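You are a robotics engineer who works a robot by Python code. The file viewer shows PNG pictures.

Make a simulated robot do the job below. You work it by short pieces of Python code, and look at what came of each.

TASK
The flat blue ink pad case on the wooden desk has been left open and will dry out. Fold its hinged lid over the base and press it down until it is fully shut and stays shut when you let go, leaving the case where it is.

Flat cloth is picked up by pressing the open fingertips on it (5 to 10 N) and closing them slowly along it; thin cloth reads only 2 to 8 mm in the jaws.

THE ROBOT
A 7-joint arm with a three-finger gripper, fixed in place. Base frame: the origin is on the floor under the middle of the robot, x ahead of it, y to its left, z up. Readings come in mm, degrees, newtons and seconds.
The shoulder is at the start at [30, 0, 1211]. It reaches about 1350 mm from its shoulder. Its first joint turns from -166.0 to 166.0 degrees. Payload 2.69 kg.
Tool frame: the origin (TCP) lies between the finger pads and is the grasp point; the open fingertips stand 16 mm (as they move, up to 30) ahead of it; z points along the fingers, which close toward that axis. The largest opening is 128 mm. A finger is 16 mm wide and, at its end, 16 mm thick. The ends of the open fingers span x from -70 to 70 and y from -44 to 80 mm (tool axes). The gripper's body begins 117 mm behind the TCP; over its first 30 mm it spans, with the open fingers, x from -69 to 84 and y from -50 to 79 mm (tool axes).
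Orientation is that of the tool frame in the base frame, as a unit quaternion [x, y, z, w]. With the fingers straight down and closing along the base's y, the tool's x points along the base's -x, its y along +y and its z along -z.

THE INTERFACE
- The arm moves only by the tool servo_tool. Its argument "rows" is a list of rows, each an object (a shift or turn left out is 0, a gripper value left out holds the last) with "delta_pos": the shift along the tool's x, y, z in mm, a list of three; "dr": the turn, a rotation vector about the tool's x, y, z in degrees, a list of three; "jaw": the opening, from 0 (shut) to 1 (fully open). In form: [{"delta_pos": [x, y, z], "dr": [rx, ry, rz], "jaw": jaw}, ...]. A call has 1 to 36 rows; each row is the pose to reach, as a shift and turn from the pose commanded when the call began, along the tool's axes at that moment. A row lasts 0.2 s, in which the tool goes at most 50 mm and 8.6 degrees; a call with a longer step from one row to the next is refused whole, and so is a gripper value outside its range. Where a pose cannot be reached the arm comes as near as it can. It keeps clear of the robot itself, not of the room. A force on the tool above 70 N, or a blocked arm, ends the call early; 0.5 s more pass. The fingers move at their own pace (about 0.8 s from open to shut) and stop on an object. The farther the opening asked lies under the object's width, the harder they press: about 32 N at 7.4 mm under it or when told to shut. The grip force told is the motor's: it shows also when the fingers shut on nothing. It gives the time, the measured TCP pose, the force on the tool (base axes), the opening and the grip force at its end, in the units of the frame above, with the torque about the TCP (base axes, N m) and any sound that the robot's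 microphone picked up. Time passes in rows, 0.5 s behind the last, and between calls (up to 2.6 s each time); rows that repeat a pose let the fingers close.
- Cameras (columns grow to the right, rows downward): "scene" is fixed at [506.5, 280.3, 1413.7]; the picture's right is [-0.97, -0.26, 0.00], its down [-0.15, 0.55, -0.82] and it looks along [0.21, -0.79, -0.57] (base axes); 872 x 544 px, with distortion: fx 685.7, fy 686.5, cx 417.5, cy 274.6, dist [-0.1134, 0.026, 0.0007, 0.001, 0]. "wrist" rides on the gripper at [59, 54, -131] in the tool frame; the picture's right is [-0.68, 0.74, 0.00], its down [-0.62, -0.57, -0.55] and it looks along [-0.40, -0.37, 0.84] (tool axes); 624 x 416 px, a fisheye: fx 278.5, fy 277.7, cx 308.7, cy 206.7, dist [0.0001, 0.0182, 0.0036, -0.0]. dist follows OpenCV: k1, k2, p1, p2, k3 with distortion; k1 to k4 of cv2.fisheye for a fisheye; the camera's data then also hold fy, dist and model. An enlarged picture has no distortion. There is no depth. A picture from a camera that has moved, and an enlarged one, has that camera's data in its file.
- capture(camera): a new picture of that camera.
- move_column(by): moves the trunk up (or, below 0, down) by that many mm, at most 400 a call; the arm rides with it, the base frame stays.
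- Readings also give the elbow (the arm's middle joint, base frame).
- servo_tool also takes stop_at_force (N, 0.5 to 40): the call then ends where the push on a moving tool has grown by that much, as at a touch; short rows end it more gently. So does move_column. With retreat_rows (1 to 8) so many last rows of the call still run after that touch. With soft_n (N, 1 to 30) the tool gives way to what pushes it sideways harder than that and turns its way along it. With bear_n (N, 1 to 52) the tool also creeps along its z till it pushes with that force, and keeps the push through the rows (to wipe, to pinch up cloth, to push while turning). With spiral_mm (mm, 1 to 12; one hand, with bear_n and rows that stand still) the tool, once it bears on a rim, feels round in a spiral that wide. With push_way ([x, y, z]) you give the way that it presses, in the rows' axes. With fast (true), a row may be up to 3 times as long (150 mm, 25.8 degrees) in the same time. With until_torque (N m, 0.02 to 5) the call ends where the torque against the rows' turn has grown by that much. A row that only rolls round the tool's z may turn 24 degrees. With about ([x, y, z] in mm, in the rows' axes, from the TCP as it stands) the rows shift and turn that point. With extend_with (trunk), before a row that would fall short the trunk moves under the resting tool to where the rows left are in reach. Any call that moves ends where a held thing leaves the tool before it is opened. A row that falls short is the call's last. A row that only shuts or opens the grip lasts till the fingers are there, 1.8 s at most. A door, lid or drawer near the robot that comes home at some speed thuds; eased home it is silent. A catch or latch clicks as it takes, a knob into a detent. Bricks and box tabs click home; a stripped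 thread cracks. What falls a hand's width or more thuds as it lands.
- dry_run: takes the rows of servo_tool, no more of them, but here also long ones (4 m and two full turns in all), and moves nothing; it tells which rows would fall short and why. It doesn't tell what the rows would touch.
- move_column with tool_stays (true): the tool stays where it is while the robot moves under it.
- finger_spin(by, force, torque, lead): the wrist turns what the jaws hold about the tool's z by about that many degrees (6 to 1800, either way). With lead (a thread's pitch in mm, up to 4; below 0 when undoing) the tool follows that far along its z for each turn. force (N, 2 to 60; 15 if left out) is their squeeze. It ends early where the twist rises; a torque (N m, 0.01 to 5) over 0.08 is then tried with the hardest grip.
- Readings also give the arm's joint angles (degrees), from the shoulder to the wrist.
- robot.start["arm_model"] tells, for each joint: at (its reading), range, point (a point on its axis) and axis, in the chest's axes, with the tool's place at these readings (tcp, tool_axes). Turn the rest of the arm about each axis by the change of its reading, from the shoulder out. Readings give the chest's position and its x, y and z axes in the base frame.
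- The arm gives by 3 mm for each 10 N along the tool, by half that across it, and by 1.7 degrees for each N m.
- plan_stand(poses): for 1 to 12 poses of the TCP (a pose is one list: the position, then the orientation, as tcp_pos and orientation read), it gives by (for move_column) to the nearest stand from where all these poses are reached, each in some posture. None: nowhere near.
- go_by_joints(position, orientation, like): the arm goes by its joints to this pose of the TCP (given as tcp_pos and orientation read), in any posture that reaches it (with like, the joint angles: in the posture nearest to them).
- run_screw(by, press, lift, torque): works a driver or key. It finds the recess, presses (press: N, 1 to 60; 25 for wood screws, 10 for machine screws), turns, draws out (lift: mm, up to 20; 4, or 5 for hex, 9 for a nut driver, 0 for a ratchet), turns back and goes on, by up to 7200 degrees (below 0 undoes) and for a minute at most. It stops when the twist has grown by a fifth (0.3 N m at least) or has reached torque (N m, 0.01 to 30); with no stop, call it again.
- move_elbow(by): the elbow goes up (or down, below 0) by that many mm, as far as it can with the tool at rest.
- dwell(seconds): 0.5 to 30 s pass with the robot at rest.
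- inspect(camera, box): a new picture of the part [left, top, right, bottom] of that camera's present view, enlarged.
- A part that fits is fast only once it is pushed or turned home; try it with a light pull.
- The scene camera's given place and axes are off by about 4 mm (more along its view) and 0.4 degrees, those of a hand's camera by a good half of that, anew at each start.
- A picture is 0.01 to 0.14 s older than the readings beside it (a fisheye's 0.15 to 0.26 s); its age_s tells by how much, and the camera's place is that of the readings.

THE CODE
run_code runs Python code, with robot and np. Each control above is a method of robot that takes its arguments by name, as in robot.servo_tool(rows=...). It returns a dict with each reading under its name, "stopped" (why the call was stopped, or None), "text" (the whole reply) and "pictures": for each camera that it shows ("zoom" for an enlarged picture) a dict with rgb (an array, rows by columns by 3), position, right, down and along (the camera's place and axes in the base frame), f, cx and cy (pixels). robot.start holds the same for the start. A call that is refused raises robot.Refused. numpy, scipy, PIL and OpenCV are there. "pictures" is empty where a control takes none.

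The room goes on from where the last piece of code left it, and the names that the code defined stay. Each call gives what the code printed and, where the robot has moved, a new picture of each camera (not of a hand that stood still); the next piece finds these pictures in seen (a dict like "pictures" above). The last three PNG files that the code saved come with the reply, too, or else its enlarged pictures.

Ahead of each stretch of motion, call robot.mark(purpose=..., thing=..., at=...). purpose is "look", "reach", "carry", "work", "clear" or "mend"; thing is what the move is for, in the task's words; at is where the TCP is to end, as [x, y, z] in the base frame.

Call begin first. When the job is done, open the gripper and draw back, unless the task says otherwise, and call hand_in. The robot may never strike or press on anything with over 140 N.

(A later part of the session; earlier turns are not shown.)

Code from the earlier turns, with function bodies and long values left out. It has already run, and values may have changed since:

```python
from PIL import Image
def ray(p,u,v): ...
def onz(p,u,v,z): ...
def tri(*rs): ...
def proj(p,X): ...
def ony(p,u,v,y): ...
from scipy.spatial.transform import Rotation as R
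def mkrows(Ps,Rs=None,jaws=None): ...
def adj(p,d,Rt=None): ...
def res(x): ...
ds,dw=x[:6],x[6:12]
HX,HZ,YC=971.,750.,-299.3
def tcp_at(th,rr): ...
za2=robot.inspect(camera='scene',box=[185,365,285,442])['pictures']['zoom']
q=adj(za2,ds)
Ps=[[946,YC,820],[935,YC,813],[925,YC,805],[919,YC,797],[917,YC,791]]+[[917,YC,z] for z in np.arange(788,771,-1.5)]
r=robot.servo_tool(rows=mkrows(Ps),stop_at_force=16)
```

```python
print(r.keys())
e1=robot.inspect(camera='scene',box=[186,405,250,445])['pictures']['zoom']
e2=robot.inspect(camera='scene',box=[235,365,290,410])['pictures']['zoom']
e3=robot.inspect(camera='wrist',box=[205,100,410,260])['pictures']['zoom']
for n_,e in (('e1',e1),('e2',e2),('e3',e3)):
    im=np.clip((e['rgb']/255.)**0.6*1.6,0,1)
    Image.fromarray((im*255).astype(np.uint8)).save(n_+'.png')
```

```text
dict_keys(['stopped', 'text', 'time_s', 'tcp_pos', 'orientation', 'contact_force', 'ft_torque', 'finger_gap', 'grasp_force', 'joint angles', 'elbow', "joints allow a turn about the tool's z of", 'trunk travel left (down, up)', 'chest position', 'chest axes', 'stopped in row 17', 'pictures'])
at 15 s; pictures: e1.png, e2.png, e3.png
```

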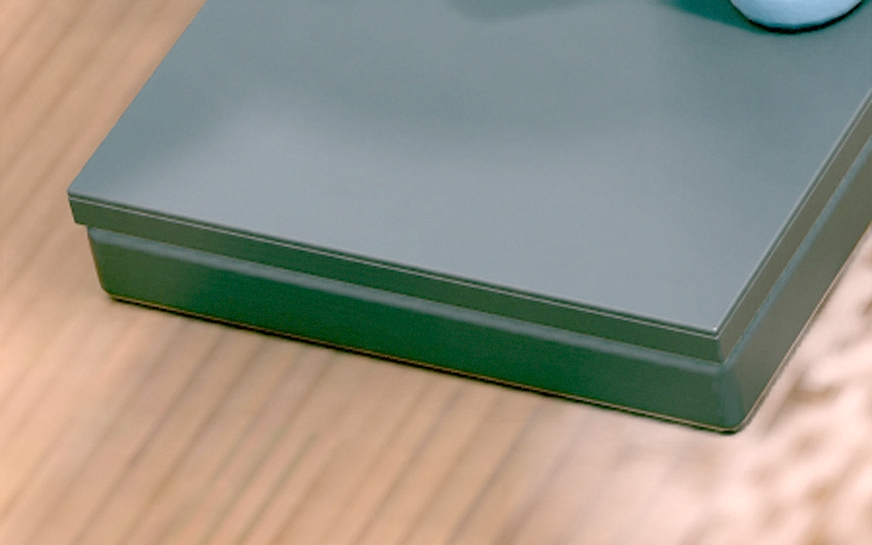

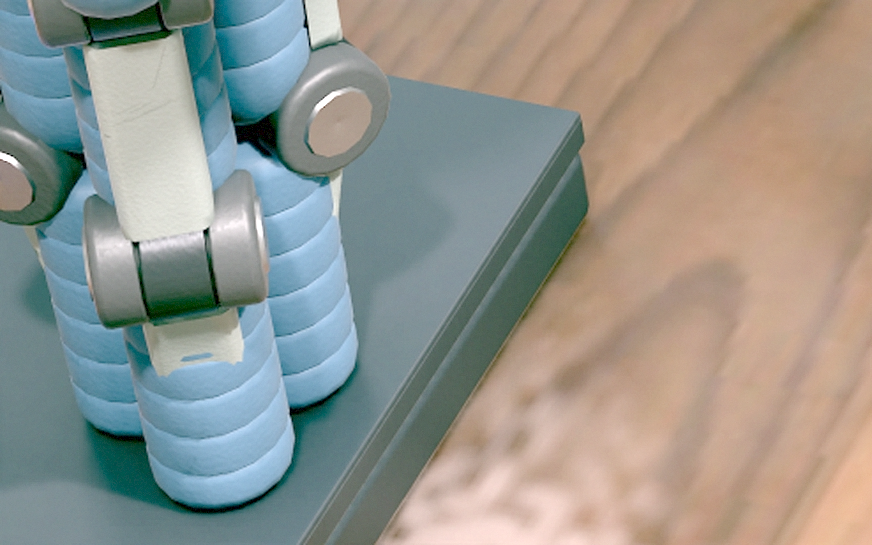

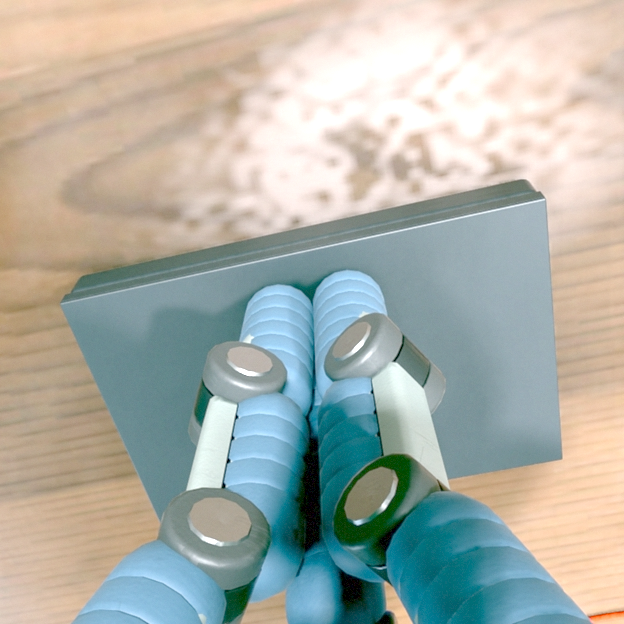

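```python
q=adj(e1,ds)
a=onz(q,112,298,739.5); b=onz(q,722,431,739.5); print(a,b)
nrm=np.cross(b-a,[0,0,1]); nrm/=np.linalg.norm(nrm)
def onp(u,v):
    o,d=ray(q,u,v); return o+d*((a-o)@nrm)/(d@nrm)
p1,p2,p3,p4=onp(68,192),onp(716,332),onp(75,222),onp(721,363)
print(p1,p2,p3,p4, np.degrees(np.arctan2(p2[2]-p1[2],p1[0]-p2[0])))
```

```text
[ 969.44722115 -245.62791599  739.5       ] [ 901.47583304 -245.68869416  739.5       ]
[ 971.22515918 -245.6263262   754.23451669] [ 899.65616116 -245.69032126  754.1697519 ] [ 971.37867431 -245.62618893  749.91150854] [ 899.86534794 -245.69013422  749.70821629] -0.05184853886464842
at 15 s; pictures: none, as the robot has not moved
```

```python
cmdP=np.array([917,YC,782.3])
D=[[0,0,6],[0,0,22],[-4,0,48],[-14,0,80],[-32,0,112],[-55,0,138],[-78,0,156],[-94,0,165],[-100,0,168]]
Ps=[cmdP+np.array(d) for d in D]
robot.mark(purpose='clear',thing='ink pad case',at=[float(a) for a in Ps[-1]])
r=robot.servo_tool(rows=mkrows(Ps,None,[0,0,0,0.3,0.6,0.9,1,1,1])); print(r['text']); cmdP=Ps[-1]
f1=robot.inspect(camera='scene',box=[185,365,285,442])['pictures']['zoom']
```

```text
time_s: 15.4
tcp_pos: [915.6, -297.5, 810.5]
orientation: [-0.258, 0.966, 0.001, 0.001]
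contact_force: [-0.3, -0.5, 0.5]
ft_torque: [0.01, 0.04, -0.01]
finger_gap: 2.3
grasp_force: 31.6
joint angles: [18.7, 55.9, 23.4, 49.2, 0.2, 51.5, -48.7]
elbow: [510.1, -163.2, 1371.5]
joints allow a turn about the tool's z of: [220.0, -120.0]
trunk travel left (down, up): [-158.0, 192.0]
chest position: [-0.3, -0.3, 1211.0]
chest axes: [[1.0, -0.0001, -0.0004], [0.0001, 1.0, 0.0001], [0.0004, -0.0001, 1.0]]
stopped in row 3: the held thing left the tool; the commanded pose is now the measured one
at 15 s; pictures: scene, wrist, 032_zoom.png
```

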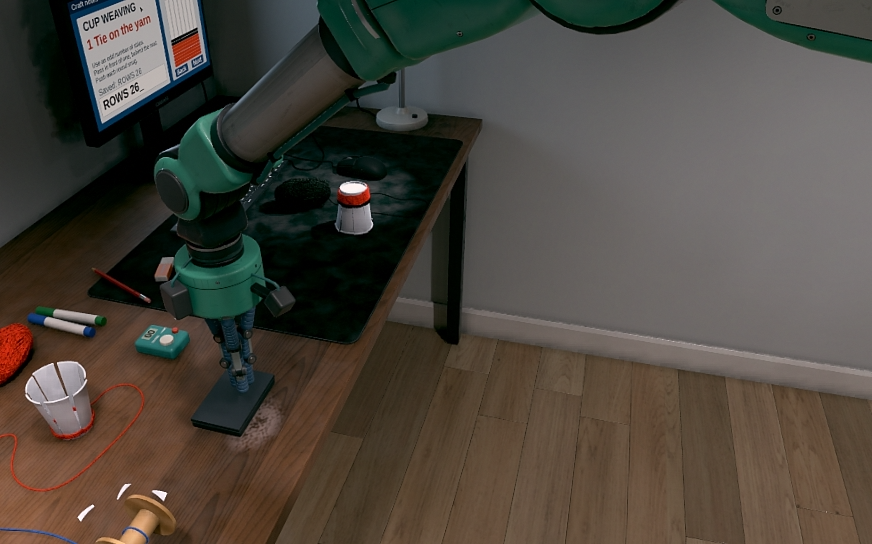

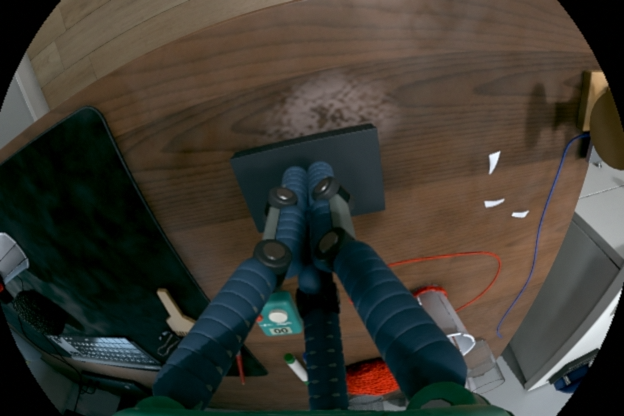

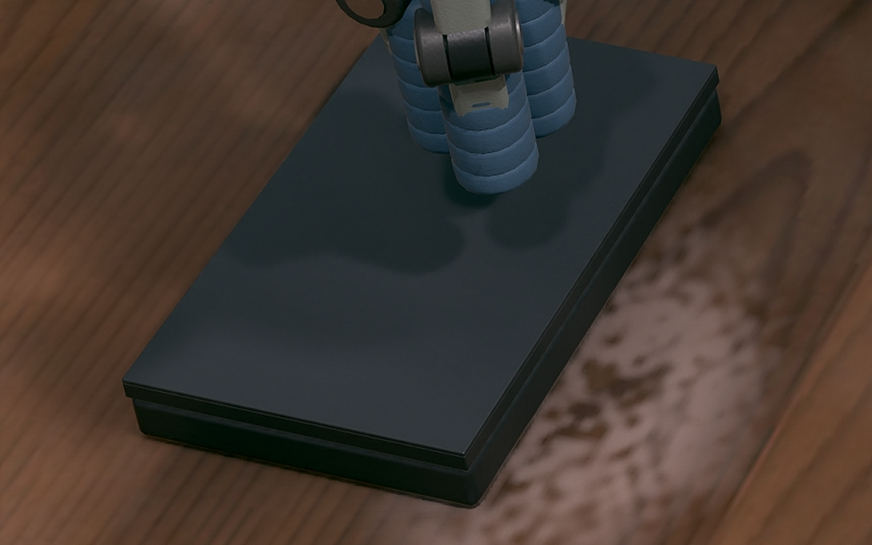

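```python
cmdP=np.array(r['tcp_pos'],float); cmdR=R.from_quat(r['orientation'])
D=[[-1,0,12],[-7,0,38],[-22,0,72],[-45,0,103],[-72,0,125],[-92,0,136],[-99,0,140]]
Ps=[cmdP+np.array(d) for d in D]
robot.mark(purpose='clear',thing='ink pad case',at=[float(a) for a in Ps[-1]])
r=robot.servo_tool(rows=mkrows(Ps,None,[0.25,0.5,0.75,1,1,1,1])); print(r['text']); cmdP=Ps[-1]
f1=robot.inspect(camera='scene',box=[150,315,300,455])['pictures']['zoom']
```

```text
time_s: 17.3
tcp_pos: [815.8, -297.9, 949.5]
orientation: [-0.259, 0.966, -0.001, 0.003]
contact_force: [-0.6, -0.5, 0.0]
ft_torque: [0.01, 0.0, 0.04]
finger_gap: 128.0
grasp_force: 0.0
joint angles: [20.8, 34.3, 28.6, 67.2, 0.2, 49.6, -50.9]
elbow: [423.3, -152.0, 1526.9]
joints allow a turn about the tool's z of: [220.0, -120.0]
trunk travel left (down, up): [-158.0, 192.0]
chest position: [-0.6, -0.3, 1211.0]
chest axes: [[1.0, -0.0001, -0.0001], [0.0001, 1.0, 0.0], [0.0001, 0.0, 1.0]]
at 17 s; pictures: scene, wrist, 035_zoom.png
```

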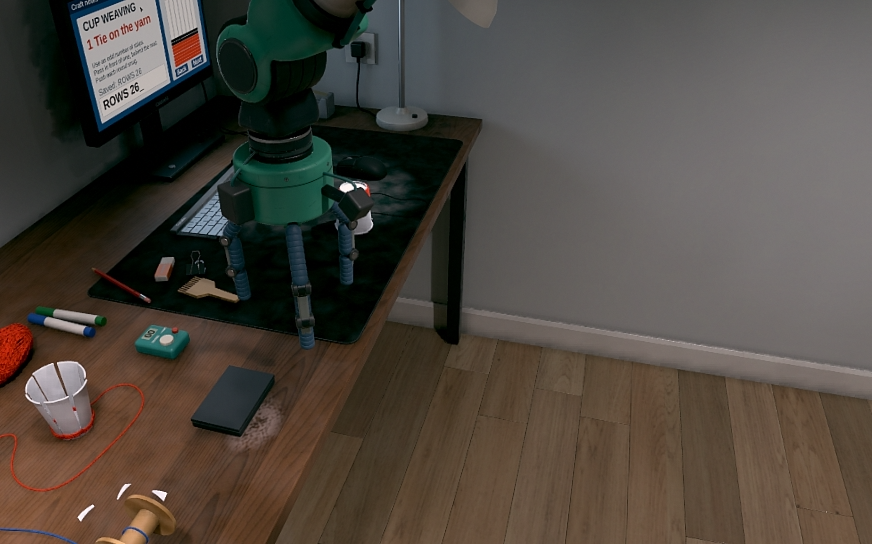

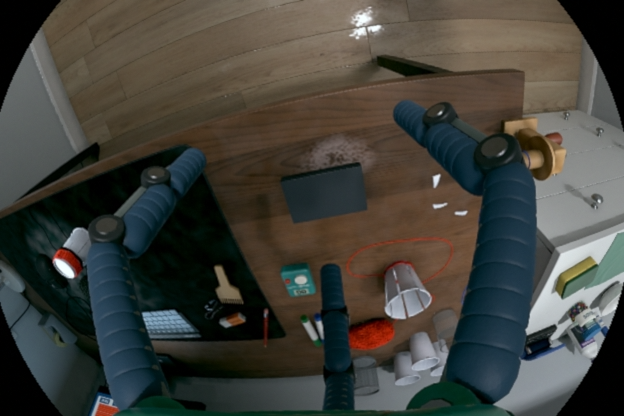

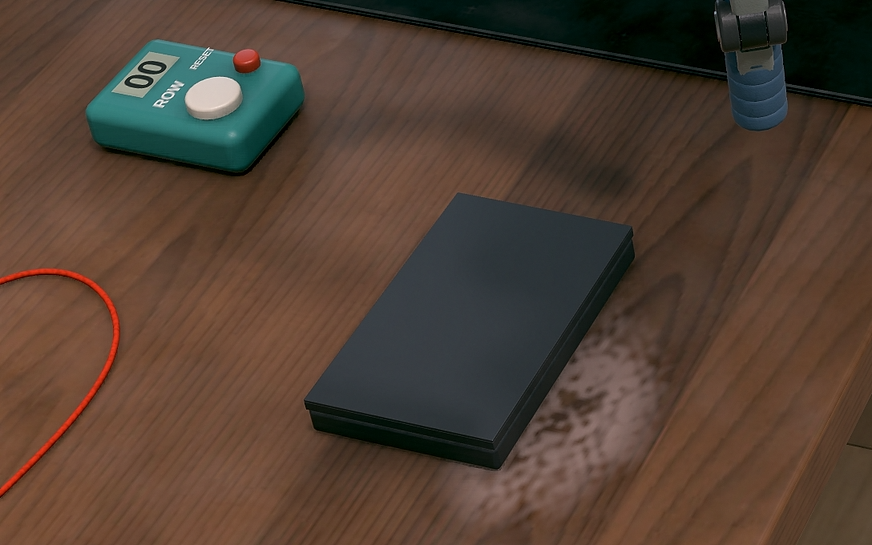

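Request:
hand_in()

```text
Handed in.
```

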